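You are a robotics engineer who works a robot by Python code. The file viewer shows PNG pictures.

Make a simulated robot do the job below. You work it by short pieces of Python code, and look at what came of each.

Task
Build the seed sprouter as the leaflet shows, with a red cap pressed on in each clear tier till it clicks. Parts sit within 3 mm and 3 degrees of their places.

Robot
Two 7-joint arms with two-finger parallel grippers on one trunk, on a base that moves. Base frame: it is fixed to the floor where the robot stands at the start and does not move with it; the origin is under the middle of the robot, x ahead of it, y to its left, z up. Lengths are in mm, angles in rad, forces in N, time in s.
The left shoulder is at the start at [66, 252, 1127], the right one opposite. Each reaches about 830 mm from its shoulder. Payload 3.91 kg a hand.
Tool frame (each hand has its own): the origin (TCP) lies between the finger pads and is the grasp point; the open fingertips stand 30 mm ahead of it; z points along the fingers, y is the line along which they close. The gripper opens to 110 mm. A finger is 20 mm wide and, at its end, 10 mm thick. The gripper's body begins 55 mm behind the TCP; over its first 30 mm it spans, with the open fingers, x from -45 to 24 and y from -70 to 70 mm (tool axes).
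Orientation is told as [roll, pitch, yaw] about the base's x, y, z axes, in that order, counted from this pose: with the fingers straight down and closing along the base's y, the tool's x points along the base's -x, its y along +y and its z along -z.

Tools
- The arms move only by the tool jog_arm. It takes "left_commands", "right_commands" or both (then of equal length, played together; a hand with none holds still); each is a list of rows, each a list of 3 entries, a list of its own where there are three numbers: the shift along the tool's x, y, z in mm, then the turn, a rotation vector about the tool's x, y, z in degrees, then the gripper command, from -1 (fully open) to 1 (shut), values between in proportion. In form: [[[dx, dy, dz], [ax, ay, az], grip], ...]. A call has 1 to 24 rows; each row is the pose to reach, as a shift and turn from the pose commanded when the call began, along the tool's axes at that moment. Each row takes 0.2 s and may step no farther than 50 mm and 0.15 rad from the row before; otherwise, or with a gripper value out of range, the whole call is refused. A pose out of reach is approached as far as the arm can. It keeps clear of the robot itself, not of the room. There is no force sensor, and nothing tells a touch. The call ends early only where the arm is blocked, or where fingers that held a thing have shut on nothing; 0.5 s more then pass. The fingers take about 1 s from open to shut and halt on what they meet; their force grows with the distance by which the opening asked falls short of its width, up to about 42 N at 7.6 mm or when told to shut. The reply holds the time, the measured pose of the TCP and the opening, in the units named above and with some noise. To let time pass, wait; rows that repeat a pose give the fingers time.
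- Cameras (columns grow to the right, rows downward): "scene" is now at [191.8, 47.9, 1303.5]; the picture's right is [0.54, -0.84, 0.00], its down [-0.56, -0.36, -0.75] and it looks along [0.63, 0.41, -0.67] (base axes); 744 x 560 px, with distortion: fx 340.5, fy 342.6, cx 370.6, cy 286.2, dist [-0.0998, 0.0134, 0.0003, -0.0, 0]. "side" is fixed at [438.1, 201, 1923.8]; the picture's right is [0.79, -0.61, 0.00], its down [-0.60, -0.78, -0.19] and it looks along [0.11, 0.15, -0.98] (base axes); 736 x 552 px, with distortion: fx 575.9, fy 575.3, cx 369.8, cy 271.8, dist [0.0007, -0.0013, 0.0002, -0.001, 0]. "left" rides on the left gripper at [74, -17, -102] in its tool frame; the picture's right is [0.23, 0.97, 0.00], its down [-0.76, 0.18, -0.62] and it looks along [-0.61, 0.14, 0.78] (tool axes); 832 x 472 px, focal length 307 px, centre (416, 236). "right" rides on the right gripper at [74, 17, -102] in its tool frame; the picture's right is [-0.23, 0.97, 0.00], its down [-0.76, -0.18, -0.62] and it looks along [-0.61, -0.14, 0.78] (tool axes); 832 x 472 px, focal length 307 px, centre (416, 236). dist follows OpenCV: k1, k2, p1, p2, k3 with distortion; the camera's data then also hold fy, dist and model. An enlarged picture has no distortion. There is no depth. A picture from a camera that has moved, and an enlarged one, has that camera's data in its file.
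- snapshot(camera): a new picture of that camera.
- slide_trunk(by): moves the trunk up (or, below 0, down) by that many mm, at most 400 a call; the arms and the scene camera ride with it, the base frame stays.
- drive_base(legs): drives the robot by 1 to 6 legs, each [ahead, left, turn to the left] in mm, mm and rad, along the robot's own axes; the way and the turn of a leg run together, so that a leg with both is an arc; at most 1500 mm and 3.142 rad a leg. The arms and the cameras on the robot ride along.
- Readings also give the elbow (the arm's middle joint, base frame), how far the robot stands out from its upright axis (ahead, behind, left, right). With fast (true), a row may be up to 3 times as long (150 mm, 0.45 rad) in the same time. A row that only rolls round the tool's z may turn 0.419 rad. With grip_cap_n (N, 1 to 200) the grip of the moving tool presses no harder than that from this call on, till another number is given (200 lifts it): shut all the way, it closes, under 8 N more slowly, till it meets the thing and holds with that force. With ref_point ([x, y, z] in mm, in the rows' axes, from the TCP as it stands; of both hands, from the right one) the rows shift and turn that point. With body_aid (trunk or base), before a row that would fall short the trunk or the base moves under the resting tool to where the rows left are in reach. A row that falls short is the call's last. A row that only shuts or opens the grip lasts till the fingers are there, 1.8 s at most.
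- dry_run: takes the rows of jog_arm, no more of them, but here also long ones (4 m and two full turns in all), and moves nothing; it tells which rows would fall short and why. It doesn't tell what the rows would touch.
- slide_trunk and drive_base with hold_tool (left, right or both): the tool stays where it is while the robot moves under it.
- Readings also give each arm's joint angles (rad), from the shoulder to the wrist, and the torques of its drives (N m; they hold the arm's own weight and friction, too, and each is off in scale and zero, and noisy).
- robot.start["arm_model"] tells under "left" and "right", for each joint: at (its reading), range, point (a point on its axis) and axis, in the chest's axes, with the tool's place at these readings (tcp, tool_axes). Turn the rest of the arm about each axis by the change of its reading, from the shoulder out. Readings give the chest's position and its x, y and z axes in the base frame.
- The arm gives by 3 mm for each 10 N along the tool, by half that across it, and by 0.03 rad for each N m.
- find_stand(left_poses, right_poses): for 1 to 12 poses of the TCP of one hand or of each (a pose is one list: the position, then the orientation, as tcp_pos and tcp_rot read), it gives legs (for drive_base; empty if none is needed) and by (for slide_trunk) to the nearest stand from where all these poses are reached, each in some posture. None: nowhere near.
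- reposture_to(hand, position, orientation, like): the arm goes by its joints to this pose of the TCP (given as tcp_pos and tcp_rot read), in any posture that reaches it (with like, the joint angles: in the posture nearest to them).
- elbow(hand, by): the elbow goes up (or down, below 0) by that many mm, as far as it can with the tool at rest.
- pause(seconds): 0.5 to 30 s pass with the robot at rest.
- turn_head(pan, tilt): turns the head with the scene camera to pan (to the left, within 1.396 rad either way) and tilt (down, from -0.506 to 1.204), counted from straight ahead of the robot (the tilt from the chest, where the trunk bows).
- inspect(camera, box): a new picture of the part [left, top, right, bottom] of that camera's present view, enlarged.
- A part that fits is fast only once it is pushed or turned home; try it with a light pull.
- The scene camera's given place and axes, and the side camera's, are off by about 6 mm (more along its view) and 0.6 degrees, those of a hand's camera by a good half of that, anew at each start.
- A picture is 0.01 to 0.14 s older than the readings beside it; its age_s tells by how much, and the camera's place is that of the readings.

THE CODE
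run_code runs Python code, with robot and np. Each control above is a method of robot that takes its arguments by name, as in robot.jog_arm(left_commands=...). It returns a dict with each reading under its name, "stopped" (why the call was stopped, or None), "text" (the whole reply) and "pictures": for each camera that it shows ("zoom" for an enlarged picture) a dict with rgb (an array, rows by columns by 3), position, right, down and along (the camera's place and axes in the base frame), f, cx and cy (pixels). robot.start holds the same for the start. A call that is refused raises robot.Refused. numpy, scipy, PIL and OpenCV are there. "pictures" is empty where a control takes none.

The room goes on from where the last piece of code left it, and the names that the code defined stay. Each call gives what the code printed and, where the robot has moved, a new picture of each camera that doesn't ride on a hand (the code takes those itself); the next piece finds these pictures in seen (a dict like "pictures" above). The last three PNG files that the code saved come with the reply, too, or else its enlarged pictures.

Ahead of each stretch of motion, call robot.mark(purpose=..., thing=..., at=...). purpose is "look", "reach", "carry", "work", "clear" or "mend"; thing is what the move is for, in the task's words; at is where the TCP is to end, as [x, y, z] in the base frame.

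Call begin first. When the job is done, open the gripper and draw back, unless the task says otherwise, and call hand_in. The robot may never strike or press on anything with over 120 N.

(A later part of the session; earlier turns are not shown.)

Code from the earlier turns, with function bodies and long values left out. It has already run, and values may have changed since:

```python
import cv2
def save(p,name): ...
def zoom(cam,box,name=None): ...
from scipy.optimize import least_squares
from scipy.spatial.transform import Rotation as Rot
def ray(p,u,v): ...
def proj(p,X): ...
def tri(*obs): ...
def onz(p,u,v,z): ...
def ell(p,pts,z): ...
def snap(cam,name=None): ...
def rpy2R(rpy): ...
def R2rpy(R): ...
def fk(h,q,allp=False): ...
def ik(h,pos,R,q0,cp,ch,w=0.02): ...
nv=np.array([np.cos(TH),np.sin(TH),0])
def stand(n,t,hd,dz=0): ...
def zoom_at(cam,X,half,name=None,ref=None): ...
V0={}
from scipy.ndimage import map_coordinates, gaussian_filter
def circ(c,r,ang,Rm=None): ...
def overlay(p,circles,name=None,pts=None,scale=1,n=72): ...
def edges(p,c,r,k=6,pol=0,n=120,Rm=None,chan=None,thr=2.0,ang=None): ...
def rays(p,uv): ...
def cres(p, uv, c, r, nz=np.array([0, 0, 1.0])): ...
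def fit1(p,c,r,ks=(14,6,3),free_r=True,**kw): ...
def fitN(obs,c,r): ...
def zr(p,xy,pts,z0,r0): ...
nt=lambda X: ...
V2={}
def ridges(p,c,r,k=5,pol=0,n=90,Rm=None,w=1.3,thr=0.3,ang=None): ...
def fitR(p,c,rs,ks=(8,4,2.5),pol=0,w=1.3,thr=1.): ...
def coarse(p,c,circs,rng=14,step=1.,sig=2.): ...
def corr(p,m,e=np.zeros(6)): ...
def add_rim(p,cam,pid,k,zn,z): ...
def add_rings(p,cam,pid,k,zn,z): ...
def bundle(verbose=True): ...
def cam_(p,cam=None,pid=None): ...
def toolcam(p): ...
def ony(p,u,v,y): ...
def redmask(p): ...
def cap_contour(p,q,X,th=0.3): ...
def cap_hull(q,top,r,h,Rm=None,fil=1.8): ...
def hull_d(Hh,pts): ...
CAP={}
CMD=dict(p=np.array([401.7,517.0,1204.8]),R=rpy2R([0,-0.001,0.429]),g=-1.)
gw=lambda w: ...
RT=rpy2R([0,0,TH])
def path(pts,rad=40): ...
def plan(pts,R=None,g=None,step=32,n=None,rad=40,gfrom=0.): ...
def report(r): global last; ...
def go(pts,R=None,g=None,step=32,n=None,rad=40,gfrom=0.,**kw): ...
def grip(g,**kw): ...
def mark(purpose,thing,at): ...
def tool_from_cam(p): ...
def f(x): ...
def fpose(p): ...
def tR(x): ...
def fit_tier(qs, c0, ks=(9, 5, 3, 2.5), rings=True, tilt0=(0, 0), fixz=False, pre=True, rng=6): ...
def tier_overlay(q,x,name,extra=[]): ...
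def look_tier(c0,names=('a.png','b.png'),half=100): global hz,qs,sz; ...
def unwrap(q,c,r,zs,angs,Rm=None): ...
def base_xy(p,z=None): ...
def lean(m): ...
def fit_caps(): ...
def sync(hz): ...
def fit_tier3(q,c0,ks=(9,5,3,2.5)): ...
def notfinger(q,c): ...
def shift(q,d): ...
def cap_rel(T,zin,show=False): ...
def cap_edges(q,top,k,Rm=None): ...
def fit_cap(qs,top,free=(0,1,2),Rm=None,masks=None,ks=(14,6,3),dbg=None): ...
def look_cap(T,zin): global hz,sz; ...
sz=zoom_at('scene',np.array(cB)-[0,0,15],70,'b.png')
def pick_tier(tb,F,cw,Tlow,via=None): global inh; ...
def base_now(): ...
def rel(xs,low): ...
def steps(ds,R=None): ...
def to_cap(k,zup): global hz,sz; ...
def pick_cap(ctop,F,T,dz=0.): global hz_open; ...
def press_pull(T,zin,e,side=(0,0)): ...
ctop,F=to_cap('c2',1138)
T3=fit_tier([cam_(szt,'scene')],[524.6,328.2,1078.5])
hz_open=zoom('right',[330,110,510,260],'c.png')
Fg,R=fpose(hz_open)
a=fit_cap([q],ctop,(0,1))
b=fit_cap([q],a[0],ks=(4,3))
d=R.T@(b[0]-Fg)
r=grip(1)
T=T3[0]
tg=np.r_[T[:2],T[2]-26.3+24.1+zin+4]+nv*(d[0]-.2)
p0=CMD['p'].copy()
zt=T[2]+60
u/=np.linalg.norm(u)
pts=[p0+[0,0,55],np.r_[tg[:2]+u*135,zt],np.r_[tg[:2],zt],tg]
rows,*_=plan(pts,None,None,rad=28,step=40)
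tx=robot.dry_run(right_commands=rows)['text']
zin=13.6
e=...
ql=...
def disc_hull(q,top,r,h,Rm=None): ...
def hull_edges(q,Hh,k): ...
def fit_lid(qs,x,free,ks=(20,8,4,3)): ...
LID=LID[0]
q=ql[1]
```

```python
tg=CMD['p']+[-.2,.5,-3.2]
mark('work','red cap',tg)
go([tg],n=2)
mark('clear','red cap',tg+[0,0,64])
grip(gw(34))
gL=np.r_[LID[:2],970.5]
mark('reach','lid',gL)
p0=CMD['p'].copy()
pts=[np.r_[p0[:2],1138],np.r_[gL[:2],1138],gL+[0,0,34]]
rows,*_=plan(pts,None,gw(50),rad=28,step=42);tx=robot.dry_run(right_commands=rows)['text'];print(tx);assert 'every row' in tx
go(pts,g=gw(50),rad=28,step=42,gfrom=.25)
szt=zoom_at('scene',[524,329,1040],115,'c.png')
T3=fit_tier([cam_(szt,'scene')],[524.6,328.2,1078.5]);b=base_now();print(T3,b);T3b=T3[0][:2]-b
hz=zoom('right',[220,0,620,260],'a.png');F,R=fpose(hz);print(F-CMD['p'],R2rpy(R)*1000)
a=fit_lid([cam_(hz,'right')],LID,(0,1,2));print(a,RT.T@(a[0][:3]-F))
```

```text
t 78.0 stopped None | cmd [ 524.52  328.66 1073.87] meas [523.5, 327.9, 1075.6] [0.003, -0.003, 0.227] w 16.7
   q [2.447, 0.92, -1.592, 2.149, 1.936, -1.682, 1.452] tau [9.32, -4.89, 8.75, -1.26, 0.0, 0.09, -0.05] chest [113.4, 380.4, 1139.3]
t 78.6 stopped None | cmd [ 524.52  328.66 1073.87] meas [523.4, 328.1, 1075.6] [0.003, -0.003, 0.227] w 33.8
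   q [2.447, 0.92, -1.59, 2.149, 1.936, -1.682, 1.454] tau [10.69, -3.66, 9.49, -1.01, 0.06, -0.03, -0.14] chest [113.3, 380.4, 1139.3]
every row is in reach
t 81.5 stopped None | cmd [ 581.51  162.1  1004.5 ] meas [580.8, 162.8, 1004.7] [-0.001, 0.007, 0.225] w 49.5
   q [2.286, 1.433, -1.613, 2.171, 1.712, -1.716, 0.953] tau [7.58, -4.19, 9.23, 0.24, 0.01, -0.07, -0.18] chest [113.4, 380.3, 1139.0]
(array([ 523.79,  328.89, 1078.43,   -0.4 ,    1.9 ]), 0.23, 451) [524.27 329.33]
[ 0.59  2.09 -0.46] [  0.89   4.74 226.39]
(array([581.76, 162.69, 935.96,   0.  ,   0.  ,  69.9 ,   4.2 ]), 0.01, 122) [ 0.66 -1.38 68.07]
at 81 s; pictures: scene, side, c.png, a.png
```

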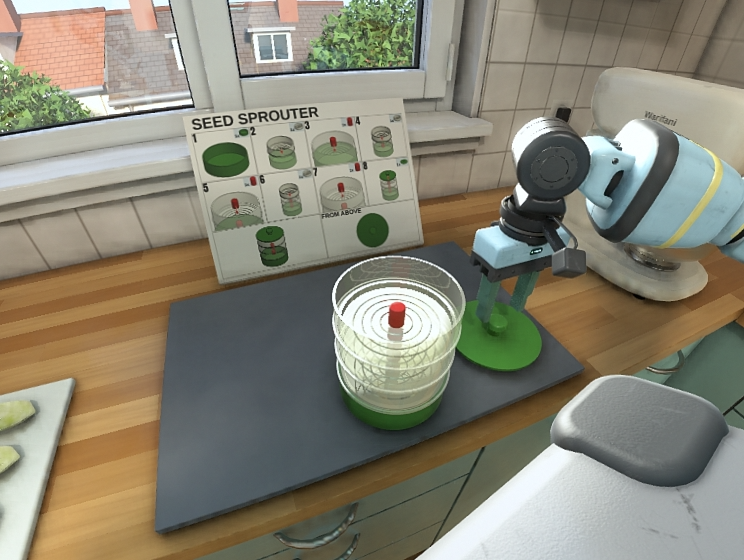

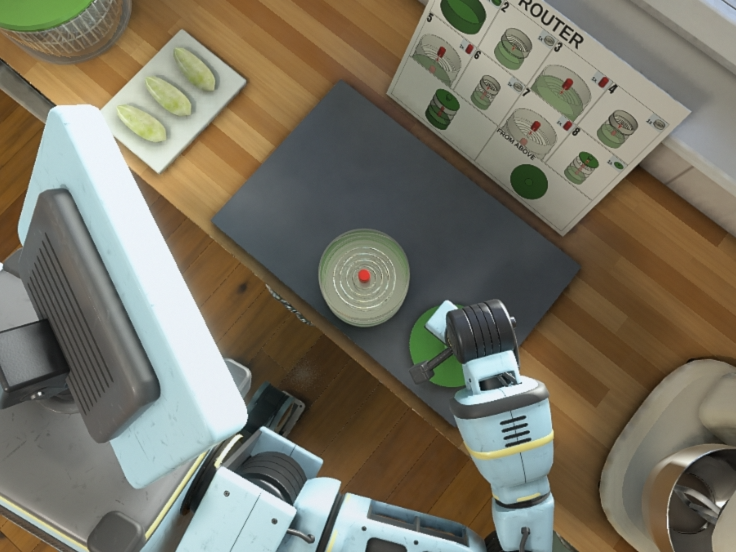

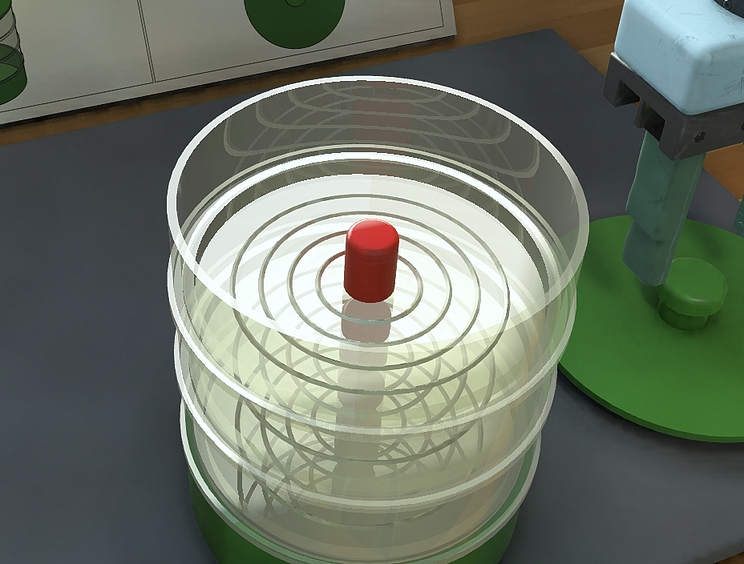

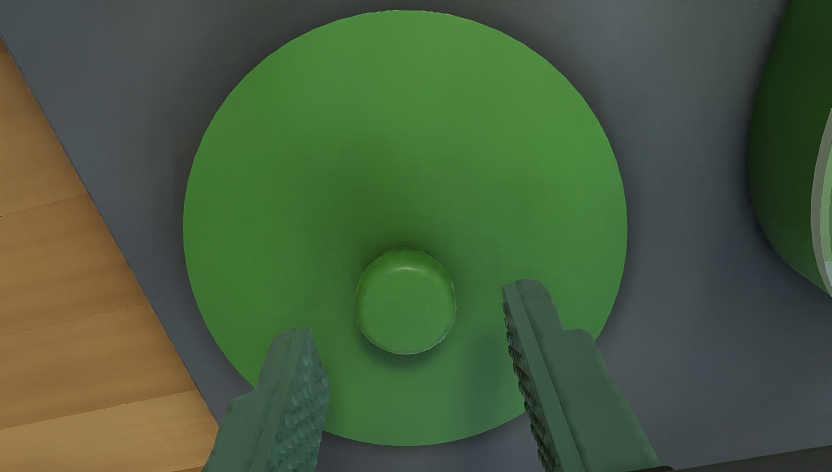

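```python
tg=gL+[-.2,-.8,.3]
mark('reach','lid',tg)
go([tg],n=3,g=gw(42));r=grip(1);assert 26<r['right_grip_width']<32
h=zoom('right',[220,0,620,260],'c.png');Fg,Rg=fpose(h);a=fit_lid([cam_(h,'right')],LID,(0,1,2));inh=a[0][:3]-Fg;print(a,RT.T@inh,Fg-CMD['p'],R2rpy(Rg)*1000)
seat=np.r_[T3[0][:2],T3[0][2]+4.2]-inh
mark('carry','lid',seat)
p0=CMD['p'].copy();zt=seat[2]+34
Rl=Rot.from_rotvec([0,.003,0]).as_matrix()@RT
pts=[np.r_[p0[:2],zt],np.r_[seat[:2],zt],seat+[0,0,12]]
rows,*_=plan(pts,Rl,None,rad=22,step=40);tx=robot.dry_run(right_commands=rows)['text'];print(tx);assert 'every row' in tx
go(pts,R=Rl,rad=22,step=40)
def look_lid(c0):
    global sz,hz
    sz=zoom_at('scene',np.array(c0)-[0,0,15],100,'a.png');hz=zoom('right',[220,0,620,260],'b.png');F,R=fpose(hz);print('F',F-CMD['p'],R2rpy(R)*1000)
    x0=np.r_[c0,0,0,LID[5:]]
    a=fit_lid([cam_(sz,'scene')],x0,(0,1,2,3,4));h=fit_lid([cam_(hz,'right')],x0,(0,1,2,3,4));print('scene',a,'\nhand',h)
    b=base_now();c=a[0][:3]-8*tR(a[0])[:,2];e=c[:2]-b-T3b;print('foot - tier',e,'above seat',a[0][2]-T3[0][2]-4.2);return a[0],e
xl,e=look_lid(CMD['p']+inh)
```

```text
t 82.7 stopped None | cmd [581.31 161.3  970.8 ] meas [580.3, 160.5, 968.2] [0.004, -0.003, 0.227] w 41.0
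   q [2.211, 1.457, -1.644, 2.194, 1.637, -1.627, 0.942] tau [7.36, -3.68, 9.92, 0.03, 0.19, -0.19, -0.17] chest [113.3, 380.3, 1138.9]
t 83.3 stopped None | cmd [581.31 161.3  970.8 ] meas [580.4, 160.5, 968.3] [0.004, -0.003, 0.227] w 28.2
   q [2.211, 1.457, -1.644, 2.196, 1.637, -1.627, 0.942] tau [7.11, -3.45, 9.88, 0.12, 0.09, -0.08, -0.18] chest [113.4, 380.4, 1138.9]
(array([580.27, 161.9 , 936.25,   0.  ,   0.  ,  69.9 ,   4.2 ]), 0.24, 110) [-0.23  0.03 33.8 ] [-1.26  0.52 -0.75] [  3.88  -5.52 226.42]
every row is in reach
t 86.3 stopped None | cmd [ 523.56  328.81 1128.43] meas [524.0, 327.9, 1129.3] [0.004, 0.004, 0.226] w 28.2
   q [2.505, 0.881, -1.508, 2.051, 2.037, -1.794, 1.438] tau [9.92, -4.03, 9.44, -1.41, 0.15, 0.01, -0.17] chest [113.9, 380.5, 1141.8]
F [ 1.8  -0.38  1.83] [  2.02   2.88 224.92]
scene (array([ 524.67,  328.94, 1095.57,   -3.7 ,    9.14,   69.9 ,    4.2 ]), 0.22, 122) 
hand (array([ 525.38,  328.41, 1096.53,   -4.67,    8.45,   69.9 ,    4.2 ]), 0.22, 110)
foot - tier [0.88 0.1 ] above seat 12.942332495381653
at 86 s; pictures: scene, side, c.png, a.png, b.png
```

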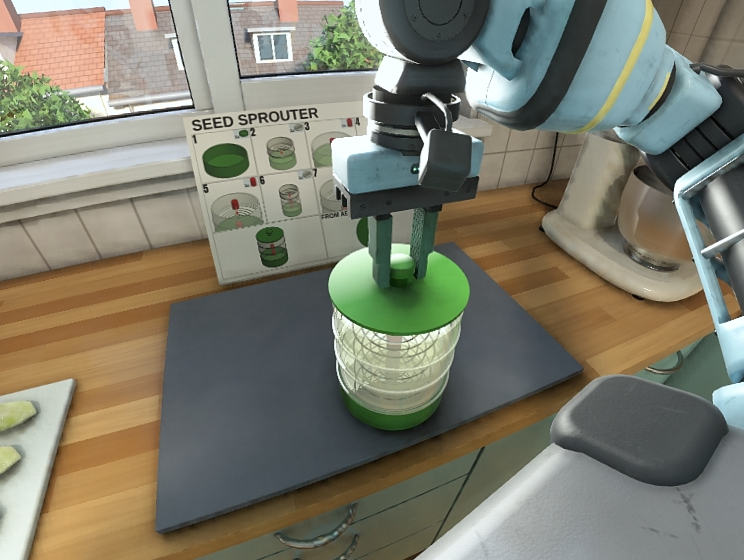

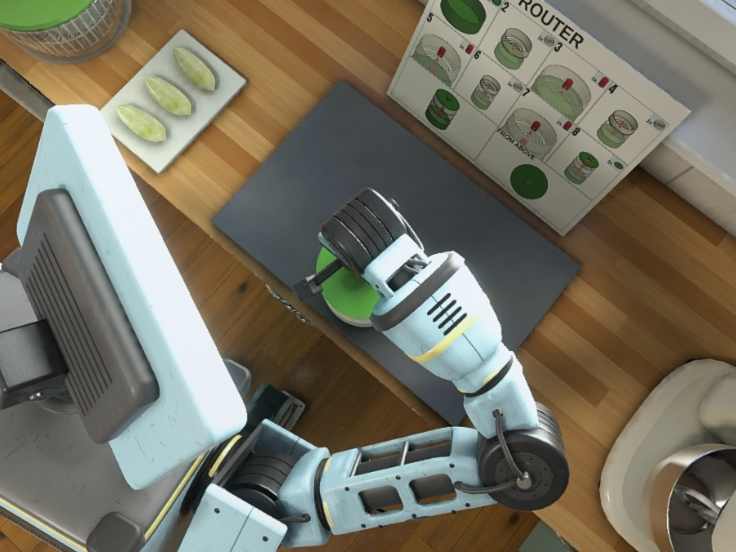

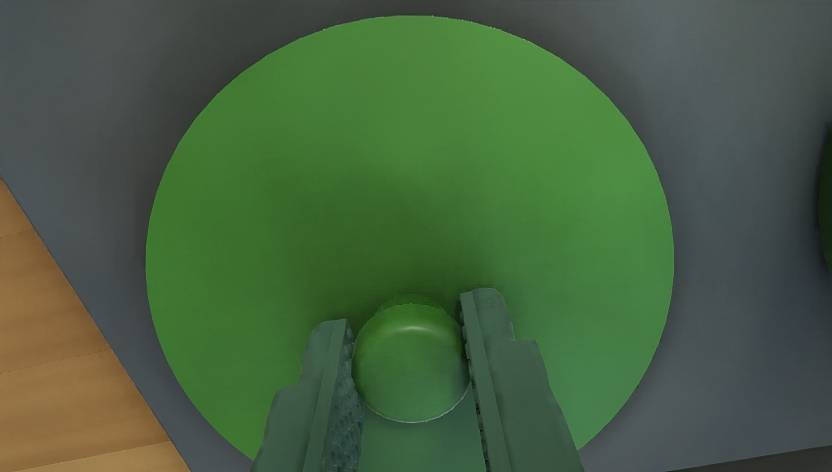

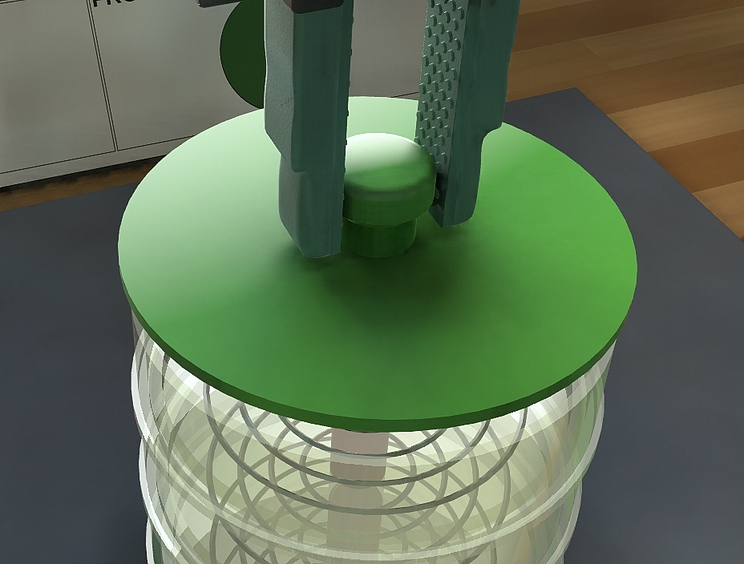

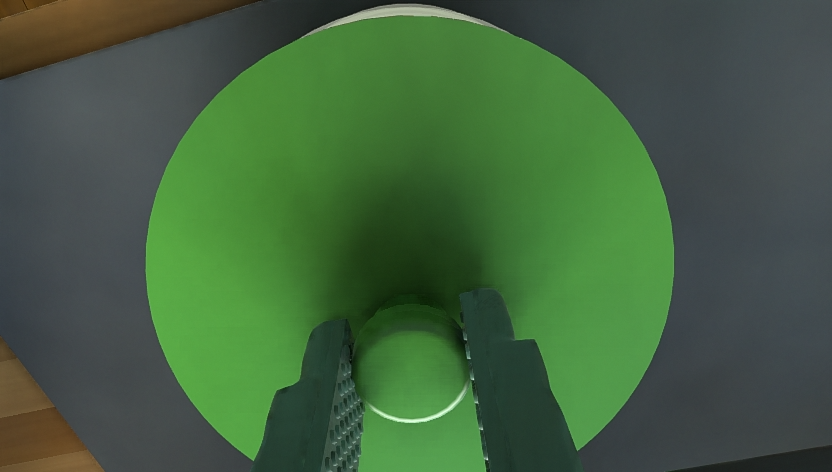

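```python
mark('carry','lid',CMD['p']+[-.6,0,-12.7])
steps([[-.5,0,-2.5],[-.6,0,-6.2],[-.6,0,-9.6]],R=RT)
xl,e=look_lid(np.r_[T3[0][:2],T3[0][2]+7.3])
if xl[2]-T3[0][2]-4.2<3.7 and np.linalg.norm(e)<.65:
    tg=CMD['p']-[0,0,xl[2]-T3[0][2]-4.2+3]
    mark('work','lid',tg+[0,0,3])
    go([tg],n=3)
    xl,e=look_lid(np.r_[T3[0][:2],T3[0][2]+4.2])
```

```text
t 87.2 stopped None | cmd [ 522.96  328.81 1118.83] meas [522.9, 329.3, 1120.0] [0.002, 0.004, 0.227] w 28.2
   q [2.513, 0.888, -1.539, 2.07, 2.028, -1.765, 1.438] tau [9.8, -3.89, 9.33, -2.03, 0.05, -0.06, -0.17] chest [114.2, 380.9, 1140.2]
F [-0.09  0.47  0.47] [  3.1    3.46 226.98]
scene (array([ 523.4 ,  329.47, 1085.65,   -3.47,    9.1 ,   69.9 ,    4.2 ]), 0.05, 120) 
hand (array([ 522.85,  329.29, 1085.55,   -3.63,    8.12,   69.9 ,    4.2 ]), 0.22, 110)
foot - tier [-0.43  0.61] above seat 3.028171756982874
at 87 s; pictures: scene, side, a.png, b.png
```

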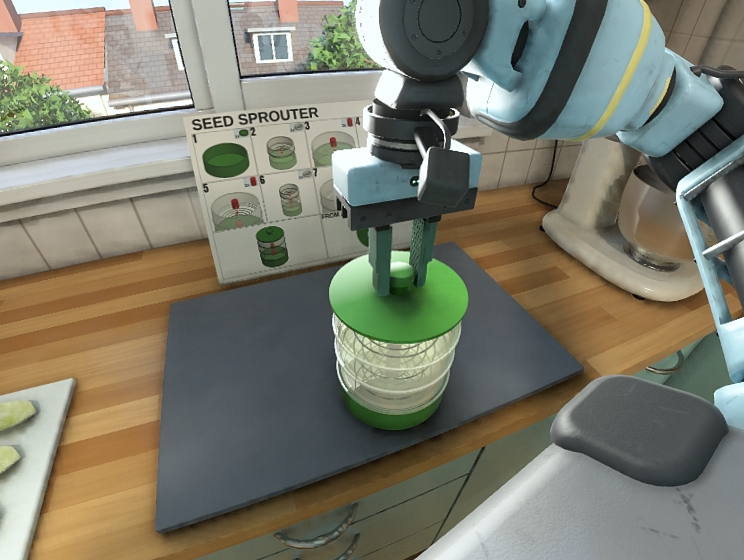

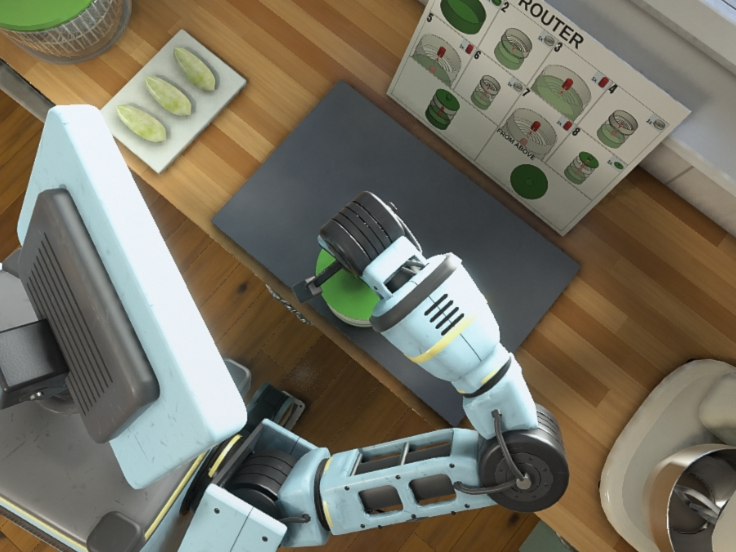

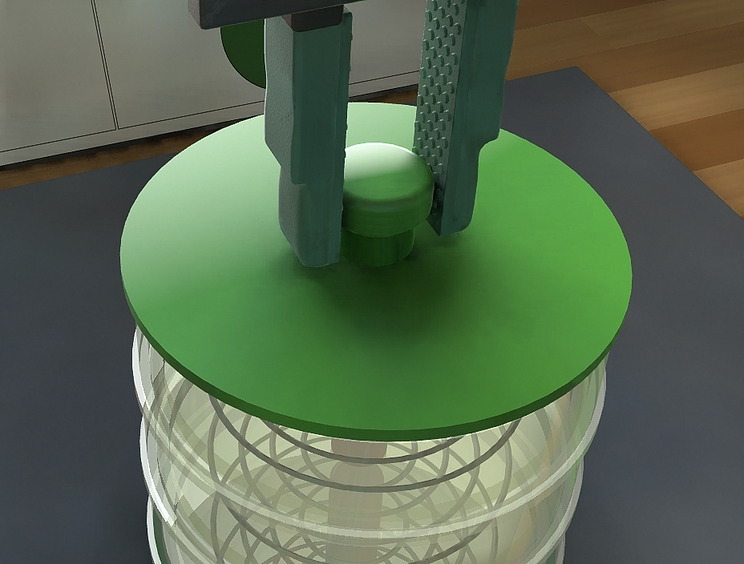

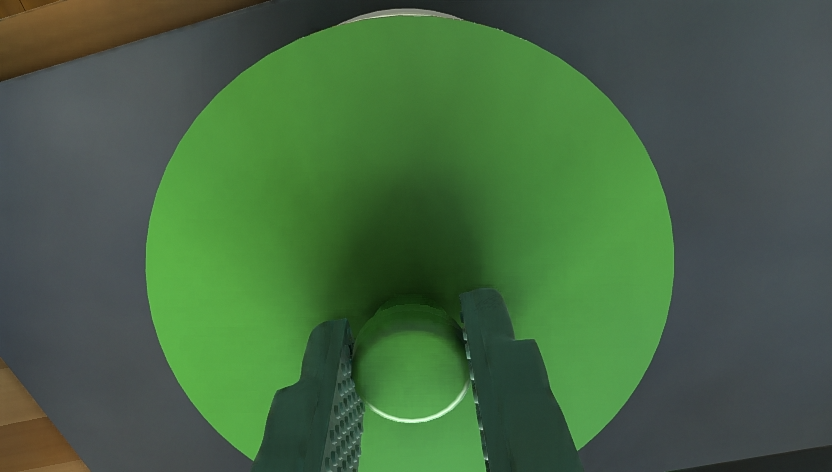

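```python
seatL=CMD['p']+[.35,-.3,-3.0]
mark('work','lid',seatL)
go([seatL-[0,0,3.5]],n=3)
xl,e=look_lid(np.r_[T3[0][:2],T3[0][2]+4.2])
```

```text
t 88.0 stopped None | cmd [ 523.31  328.51 1112.33] meas [523.1, 329.3, 1116.9] [0.006, 0.002, 0.227] w 28.2
   q [2.505, 0.894, -1.541, 2.077, 2.019, -1.758, 1.436] tau [8.75, -3.39, 7.31, -1.24, -0.14, -0.23, -0.24] chest [112.5, 381.1, 1140.7]
F [0.3  1.55 3.3 ] [  4.53   2.73 225.88]
scene (array([ 523.61,  329.31, 1082.3 ,    0.69,    2.09,   69.9 ,    4.2 ]), 0.12, 118) 
hand (array([ 523.68,  330.15, 1081.91,   -0.71,    2.13,   69.9 ,    4.2 ]), 0.12, 110)
foot - tier [-0.15  0.54] above seat -0.3244013747671035
at 88 s; pictures: scene, side, a.png, b.png
```

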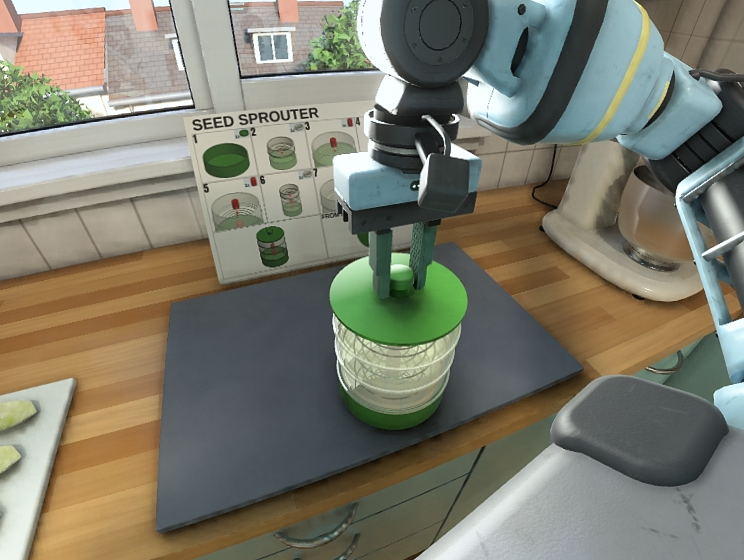

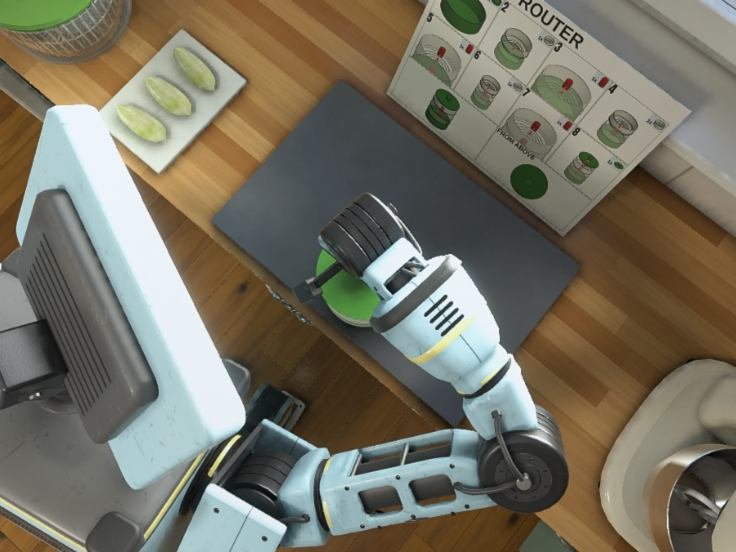

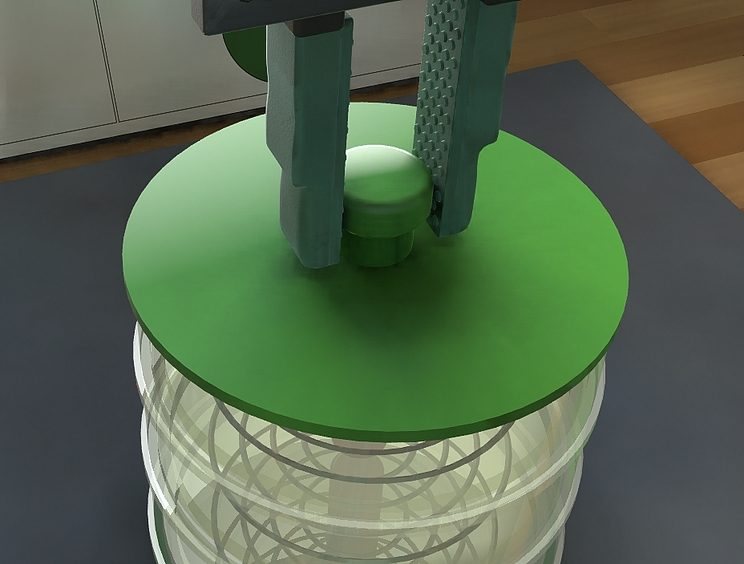

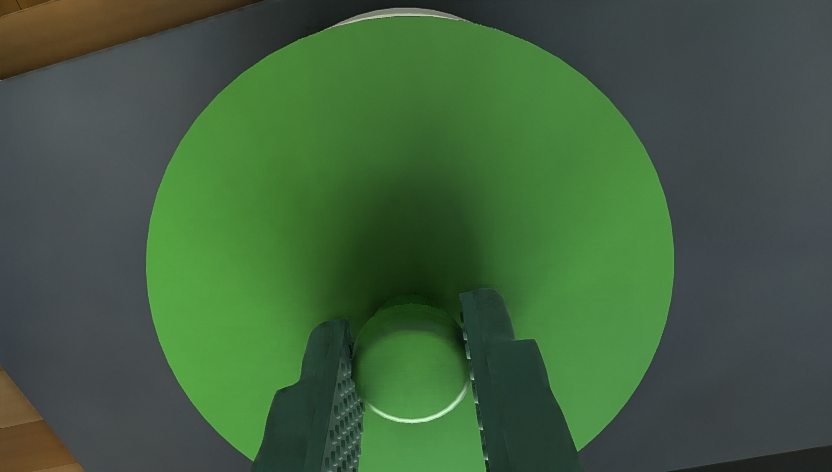

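```python
end=np.array([560,140,1165.])
mark('clear','lid',end)
d=[float(v) for v in CMD['R'].T@np.array([0,0,3.])]
r=robot.jog_arm(right_commands=[[d,[0,0,0],1.],[d,[0,0,0],gw(56)]]);CMD['p']=CMD['p']+[0,0,3];CMD['g']=gw(56);report(r)
assert r['right_grip_width']>45
pts=[np.r_[CMD['p'][:2],1165],end]
rows,*_=plan(pts,None,-1.,rad=22,step=42);tx=robot.dry_run(right_commands=rows)['text'];print(tx);assert 'every row' in tx
go(pts,g=-1.,rad=22,step=42)
sz=zoom_at('scene',[524,329,1020],140,'a.png')
print(fit_lid([cam_(sz,'scene')],np.r_[xl[:3],0,0,LID[5:]],(0,1,2,3,4),ks=(8,4,3)),base_now())
z=zoom_at('right',[524,329,1010],170,'b.png')
z=zoom('side',[200,60,600,440],'c.png')
```

```text
t 88.7 stopped None | cmd [ 523.31  328.51 1115.33] meas [523.6, 327.7, 1115.8] [0.004, -0.001, 0.226] w 56.4
   q [2.505, 0.894, -1.541, 2.079, 2.014, -1.758, 1.438] tau [10.13, -5.37, 9.42, -1.71, 0.18, -0.17, -0.14] chest [114.6, 380.5, 1140.5]
right hand would fall short: row 8 (row 8: joint 1, 6 at its end (1 is at the shoulder); short by 5.0 mm and 0.0 rad; another posture of the arm reaches the last pose; with body_aid the robot looks for a place from which the rows are in reach)
Traceback (most recent call last):
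  File "code60", line 7, in <module>
    rows,*_=plan(pts,None,-1.,rad=22,step=42);tx=robot.dry_run(right_commands=rows)['text'];print(tx);assert 'every row' in tx
                                                                                                             ^^^^^^^^^^^^^^^^^
AssertionError
at 89 s; pictures: scene, side
```

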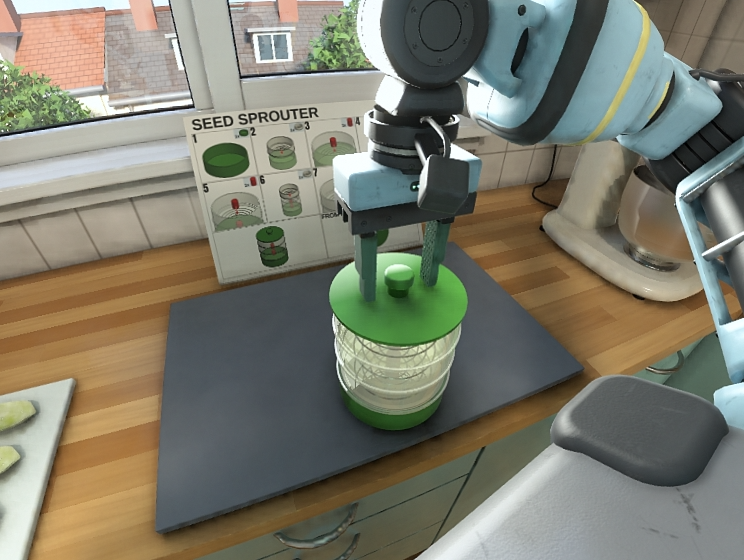

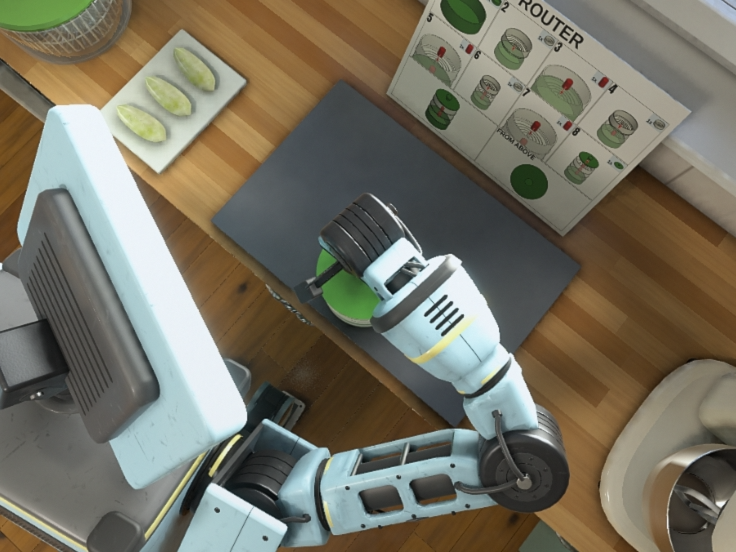

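```python
end=np.array([610,150,1140.])
mark('clear','lid',end)
pts=[np.r_[CMD['p'][:2],1160],end]
rows,*_=plan(pts,None,-1.,rad=20,step=42);tx=robot.dry_run(right_commands=rows)['text'];print(tx);assert 'every row' in tx
go(pts,g=-1.,rad=20,step=42)
sz=zoom_at('scene',[524,329,1020],140,'a.png')
print(fit_lid([cam_(sz,'scene')],np.r_[xl[:3],0,0,LID[5:]],(0,1,2,3,4),ks=(8,4,3)),base_now())
z=zoom_at('right',[524,329,1010],170,'b.png')
z=zoom('side',[200,60,600,440],'c.png')
```

```text
every row is in reach
t 90.7 stopped None | cmd [ 610.  150. 1140.] meas [608.1, 149.0, 1139.9] [0.006, 0.004, 0.227] w 109.7
   q [2.564, 1.3, -1.55, 1.892, 1.894, -2.009, 0.869] tau [8.8, -8.69, 9.58, -0.78, 0.05, -0.17, -0.13] chest [114.6, 380.5, 1140.0]
(array([ 525.77,  329.04, 1082.47,    7.25,   24.33,   69.9 ,    4.2 ]), 0.26, 140) [524.29 329.35]
at 91 s; pictures: scene, side, a.png, b.png, c.png
```

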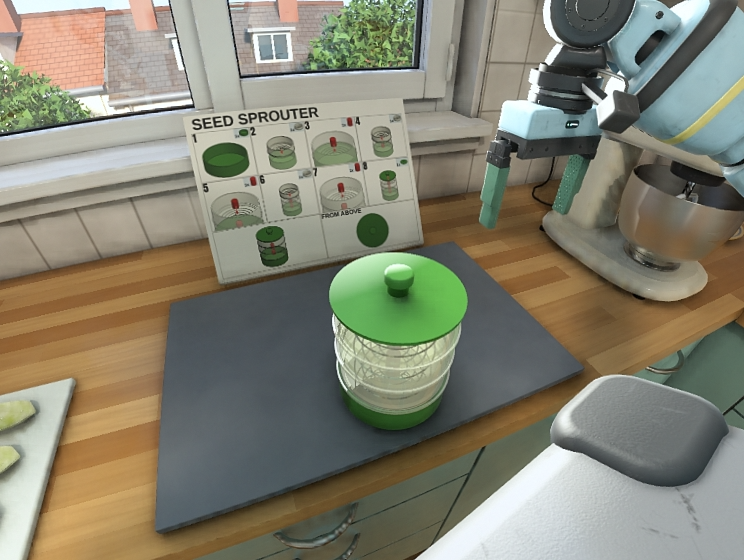

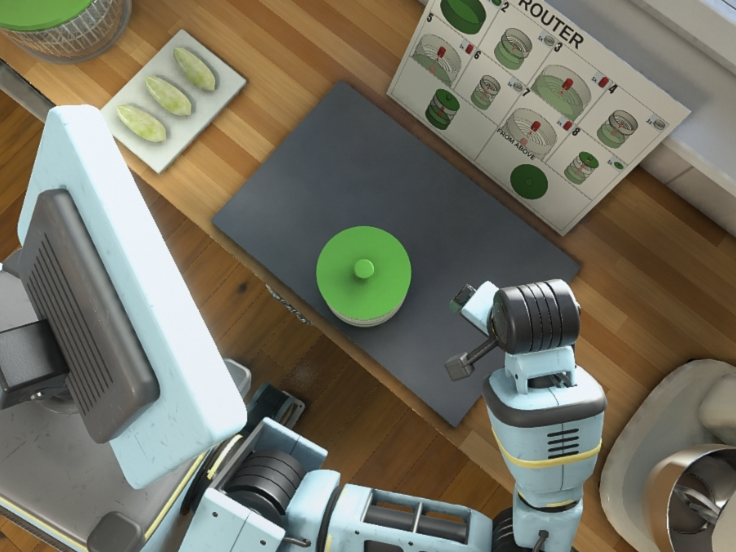

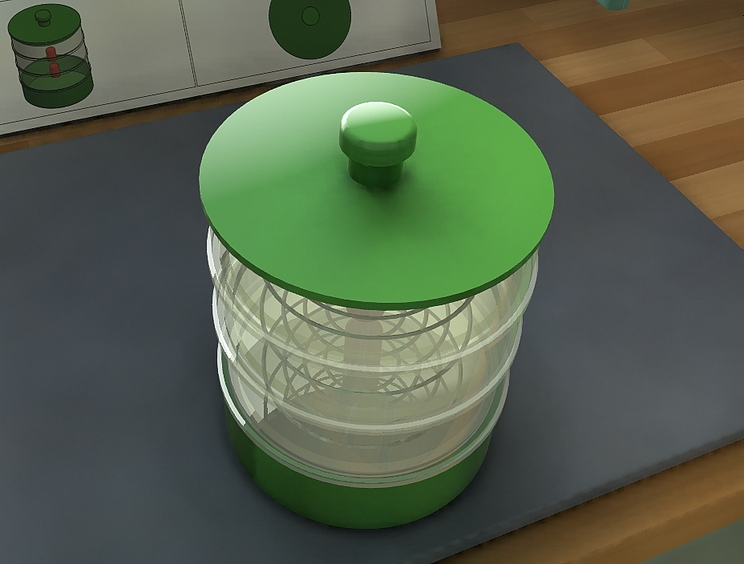

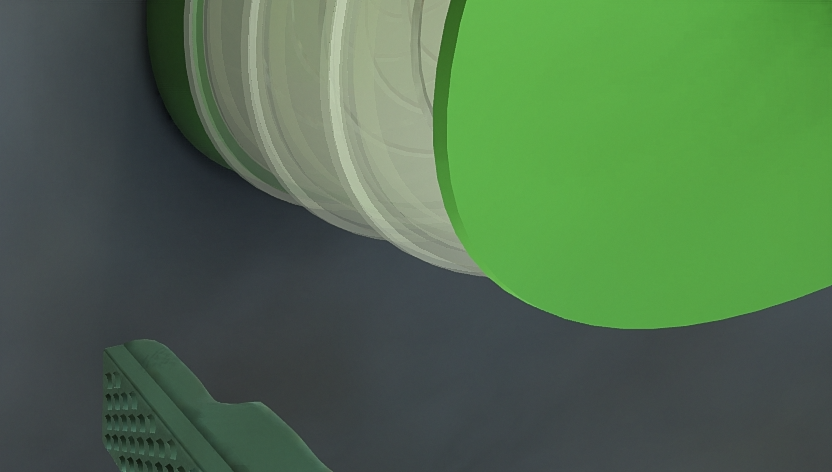

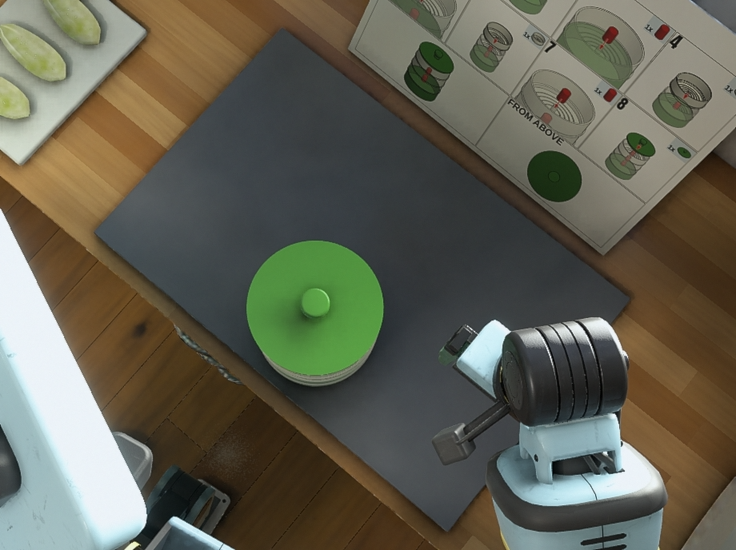

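```python
x0=np.r_[xl[:3],0,0,LID[5:]]
q1=cam_(zoom_at('scene',xl[:3]-[0,0,15],100,'a.png'),'scene');q2=cam_(zoom_at('side',xl[:3],80),'side','side0');q3=cam_(zoom('right',[500,0,832,190]),'right')
for qs_ in([q1],[cam_(sz,'scene')],[q1,q2],[q1,q2,q3]):
    print(fit_lid(qs_,x0,(0,1,2,3,4),ks=(6,4,3)),fit_lid(qs_,x0,(0,1,2),ks=(6,4,3)))
for q in(q1,cam_(sz,'scene'),q2,q3):
    Hh=disc_hull(q,xl[:3],xl[5],xl[6],tR(xl));E=hull_edges(q,Hh,6)
    dd=np.array([cv2.pointPolygonTest(Hh.astype(np.float32),(float(u),float(v)),True) for u,v in E]);print(np.percentile(dd,[10,50,90]))
overlay(q1,[(xl[:3],69.9),(xl[:3]-[0,0,4.2],69.9),(xl[:3]+[0,0,21.5],14)],'b.png',scale=2)
overlay(cam_(sz,'scene'),[([524.3,329.3,z_],69.9) for z_ in(964.1,1002.2,1040.3,1078.3)],'c.png',scale=2)
```

```text
(array([ 523.92,  329.46, 1082.24,    0.98,    1.79,   69.9 ,    4.2 ]), 0.03, 138) (array([ 524.16,  329.4 , 1082.03,    0.  ,    0.  ,   69.9 ,    4.2 ]), 0.23, 137)
(array([ 524.05,  329.49, 1082.22,    1.04,    1.32,   69.9 ,    4.2 ]), 0.04, 134) (array([ 524.26,  329.44, 1082.02,    0.  ,    0.  ,   69.9 ,    4.2 ]), 0.23, 134)
(array([ 524.06,  329.44, 1082.12,    0.19,    1.33,   69.9 ,    4.2 ]), 0.23, 277) (array([ 524.08,  329.45, 1082.1 ,    0.  ,    0.  ,   69.9 ,    4.2 ]), 0.24, 277)
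(array([ 524.1 ,  329.42, 1082.07,    0.71,    1.13,   69.9 ,    4.2 ]), 0.2, 284) (array([ 524.11,  329.42, 1082.06,    0.  ,    0.  ,   69.9 ,    4.2 ]), 0.24, 284)
[-0.75  0.25  1.  ]
[-0.75  0.25  2.25]
[-1.25  0.12  1.75]
[-4.72 -4.25 -2.25]
at 91 s; pictures: a.png, b.png, c.png
```

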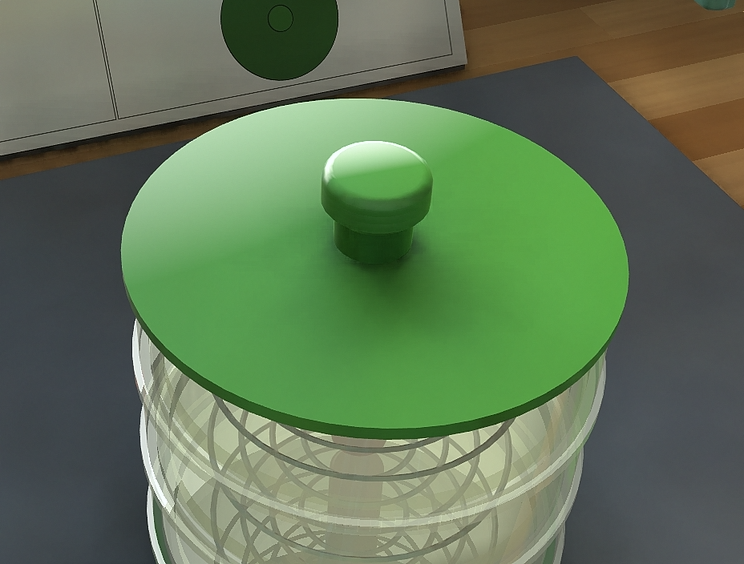

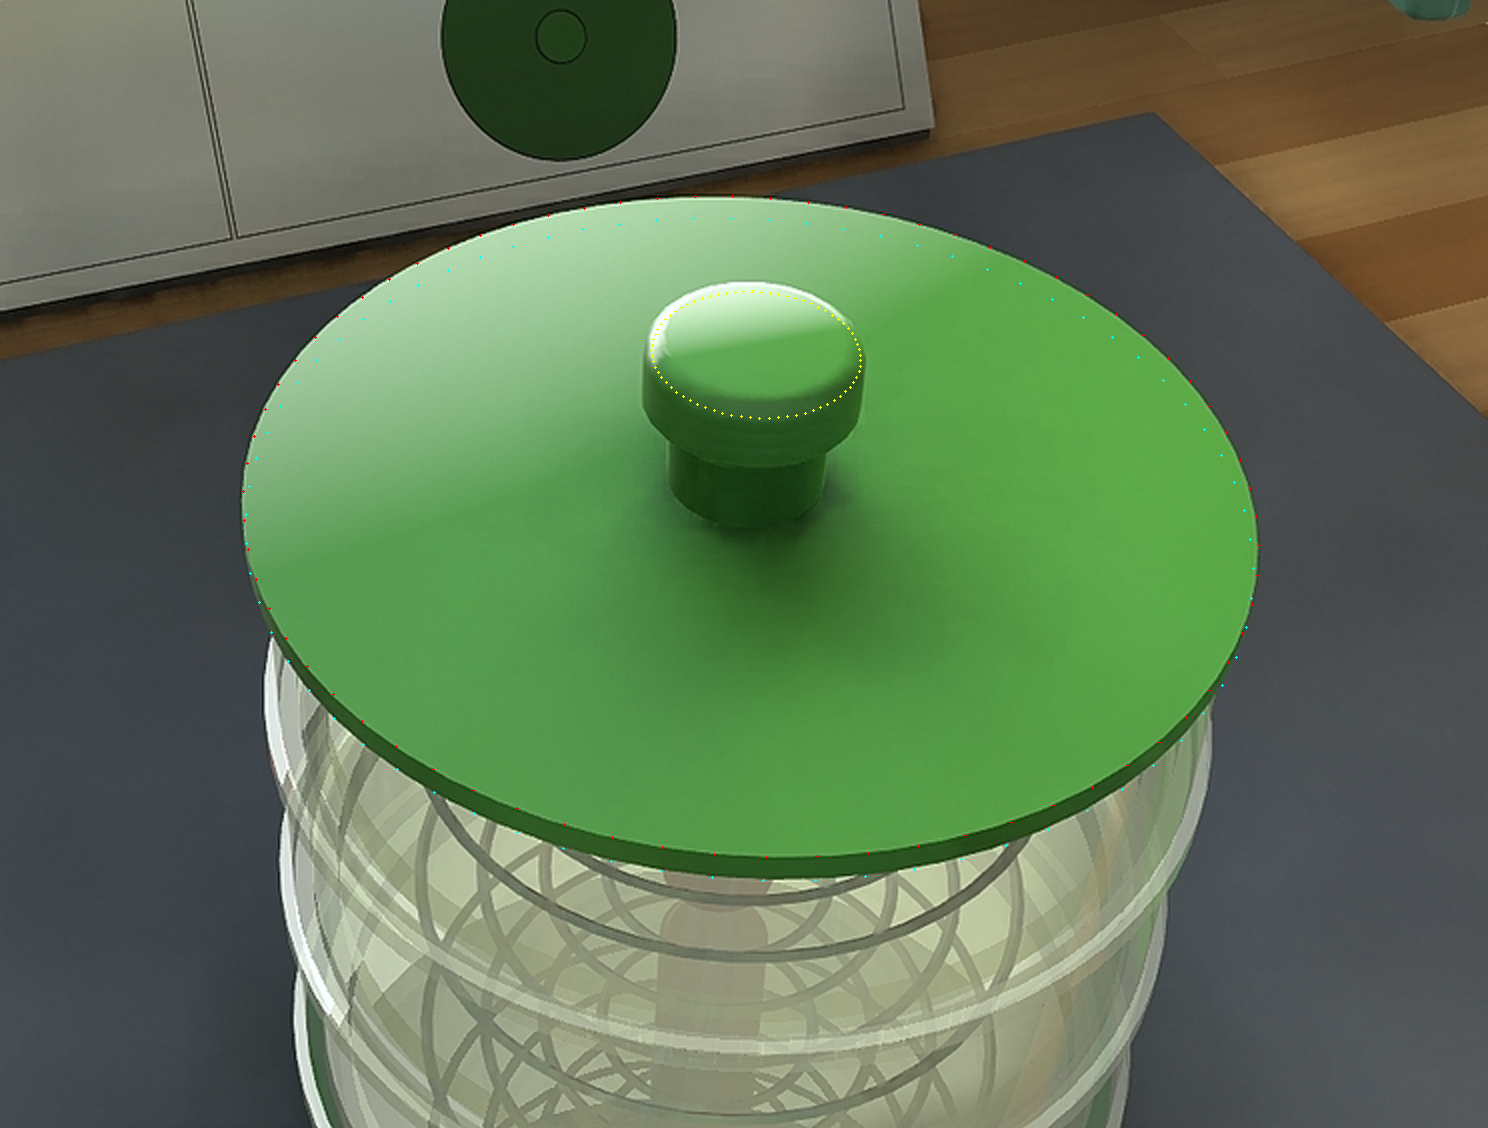

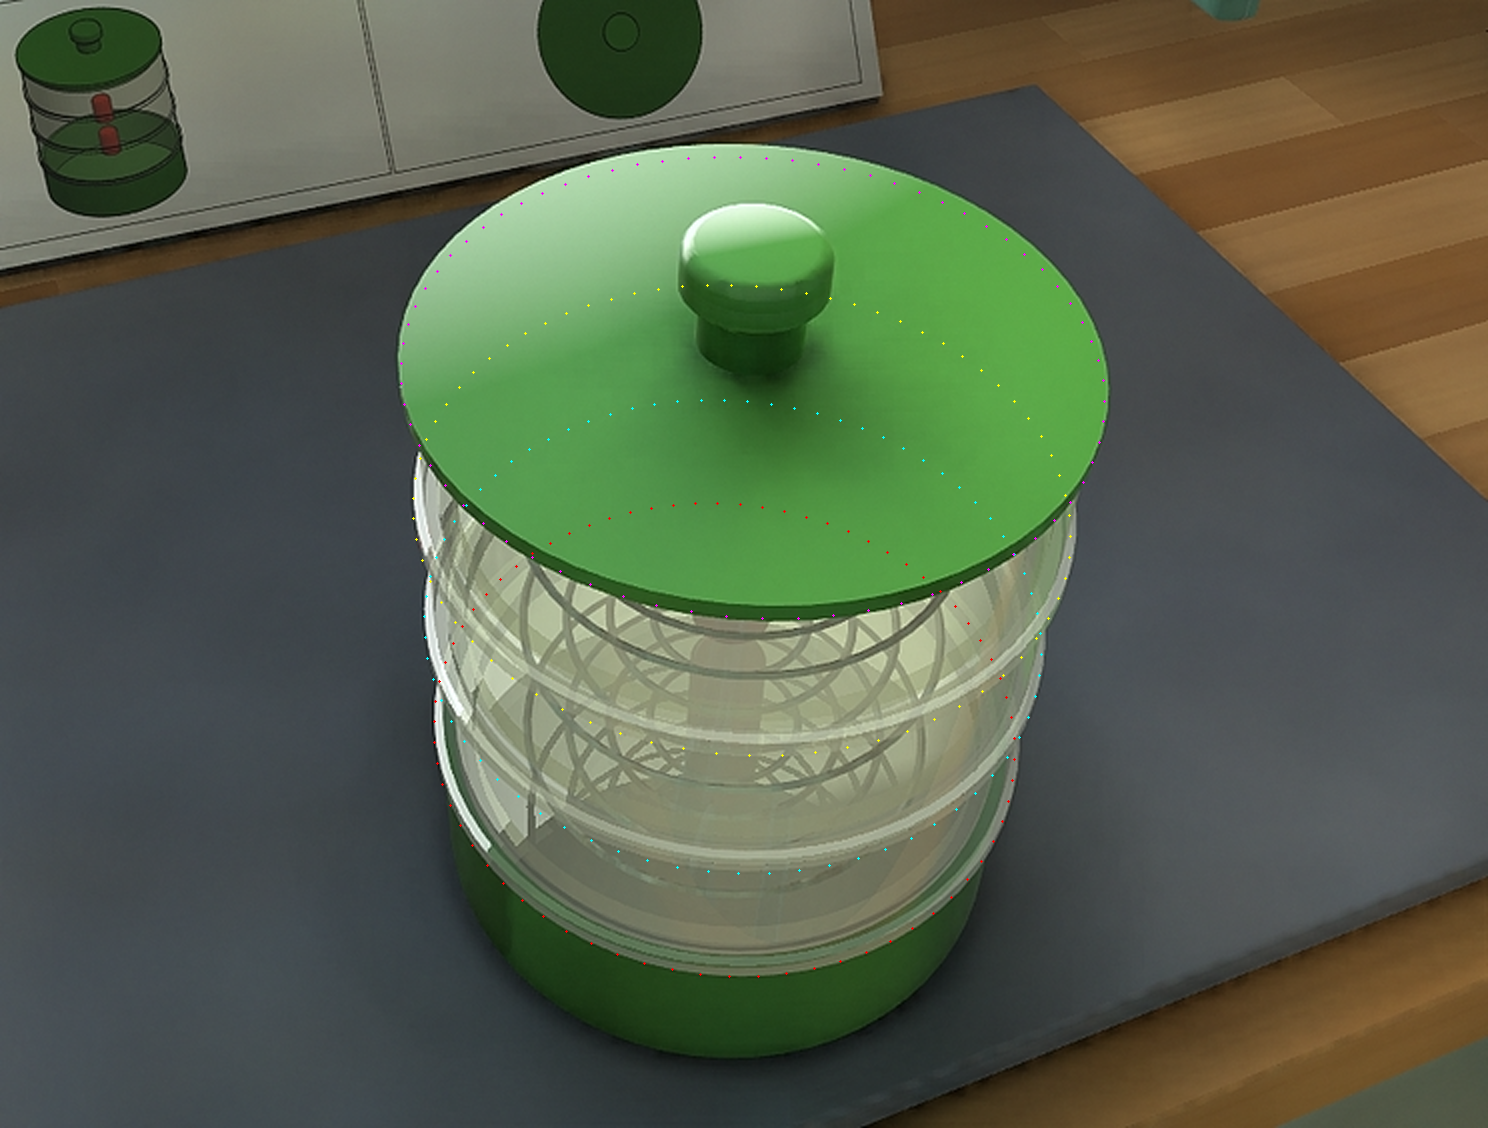

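Request:
hand_in()

```text
Handed in.
```

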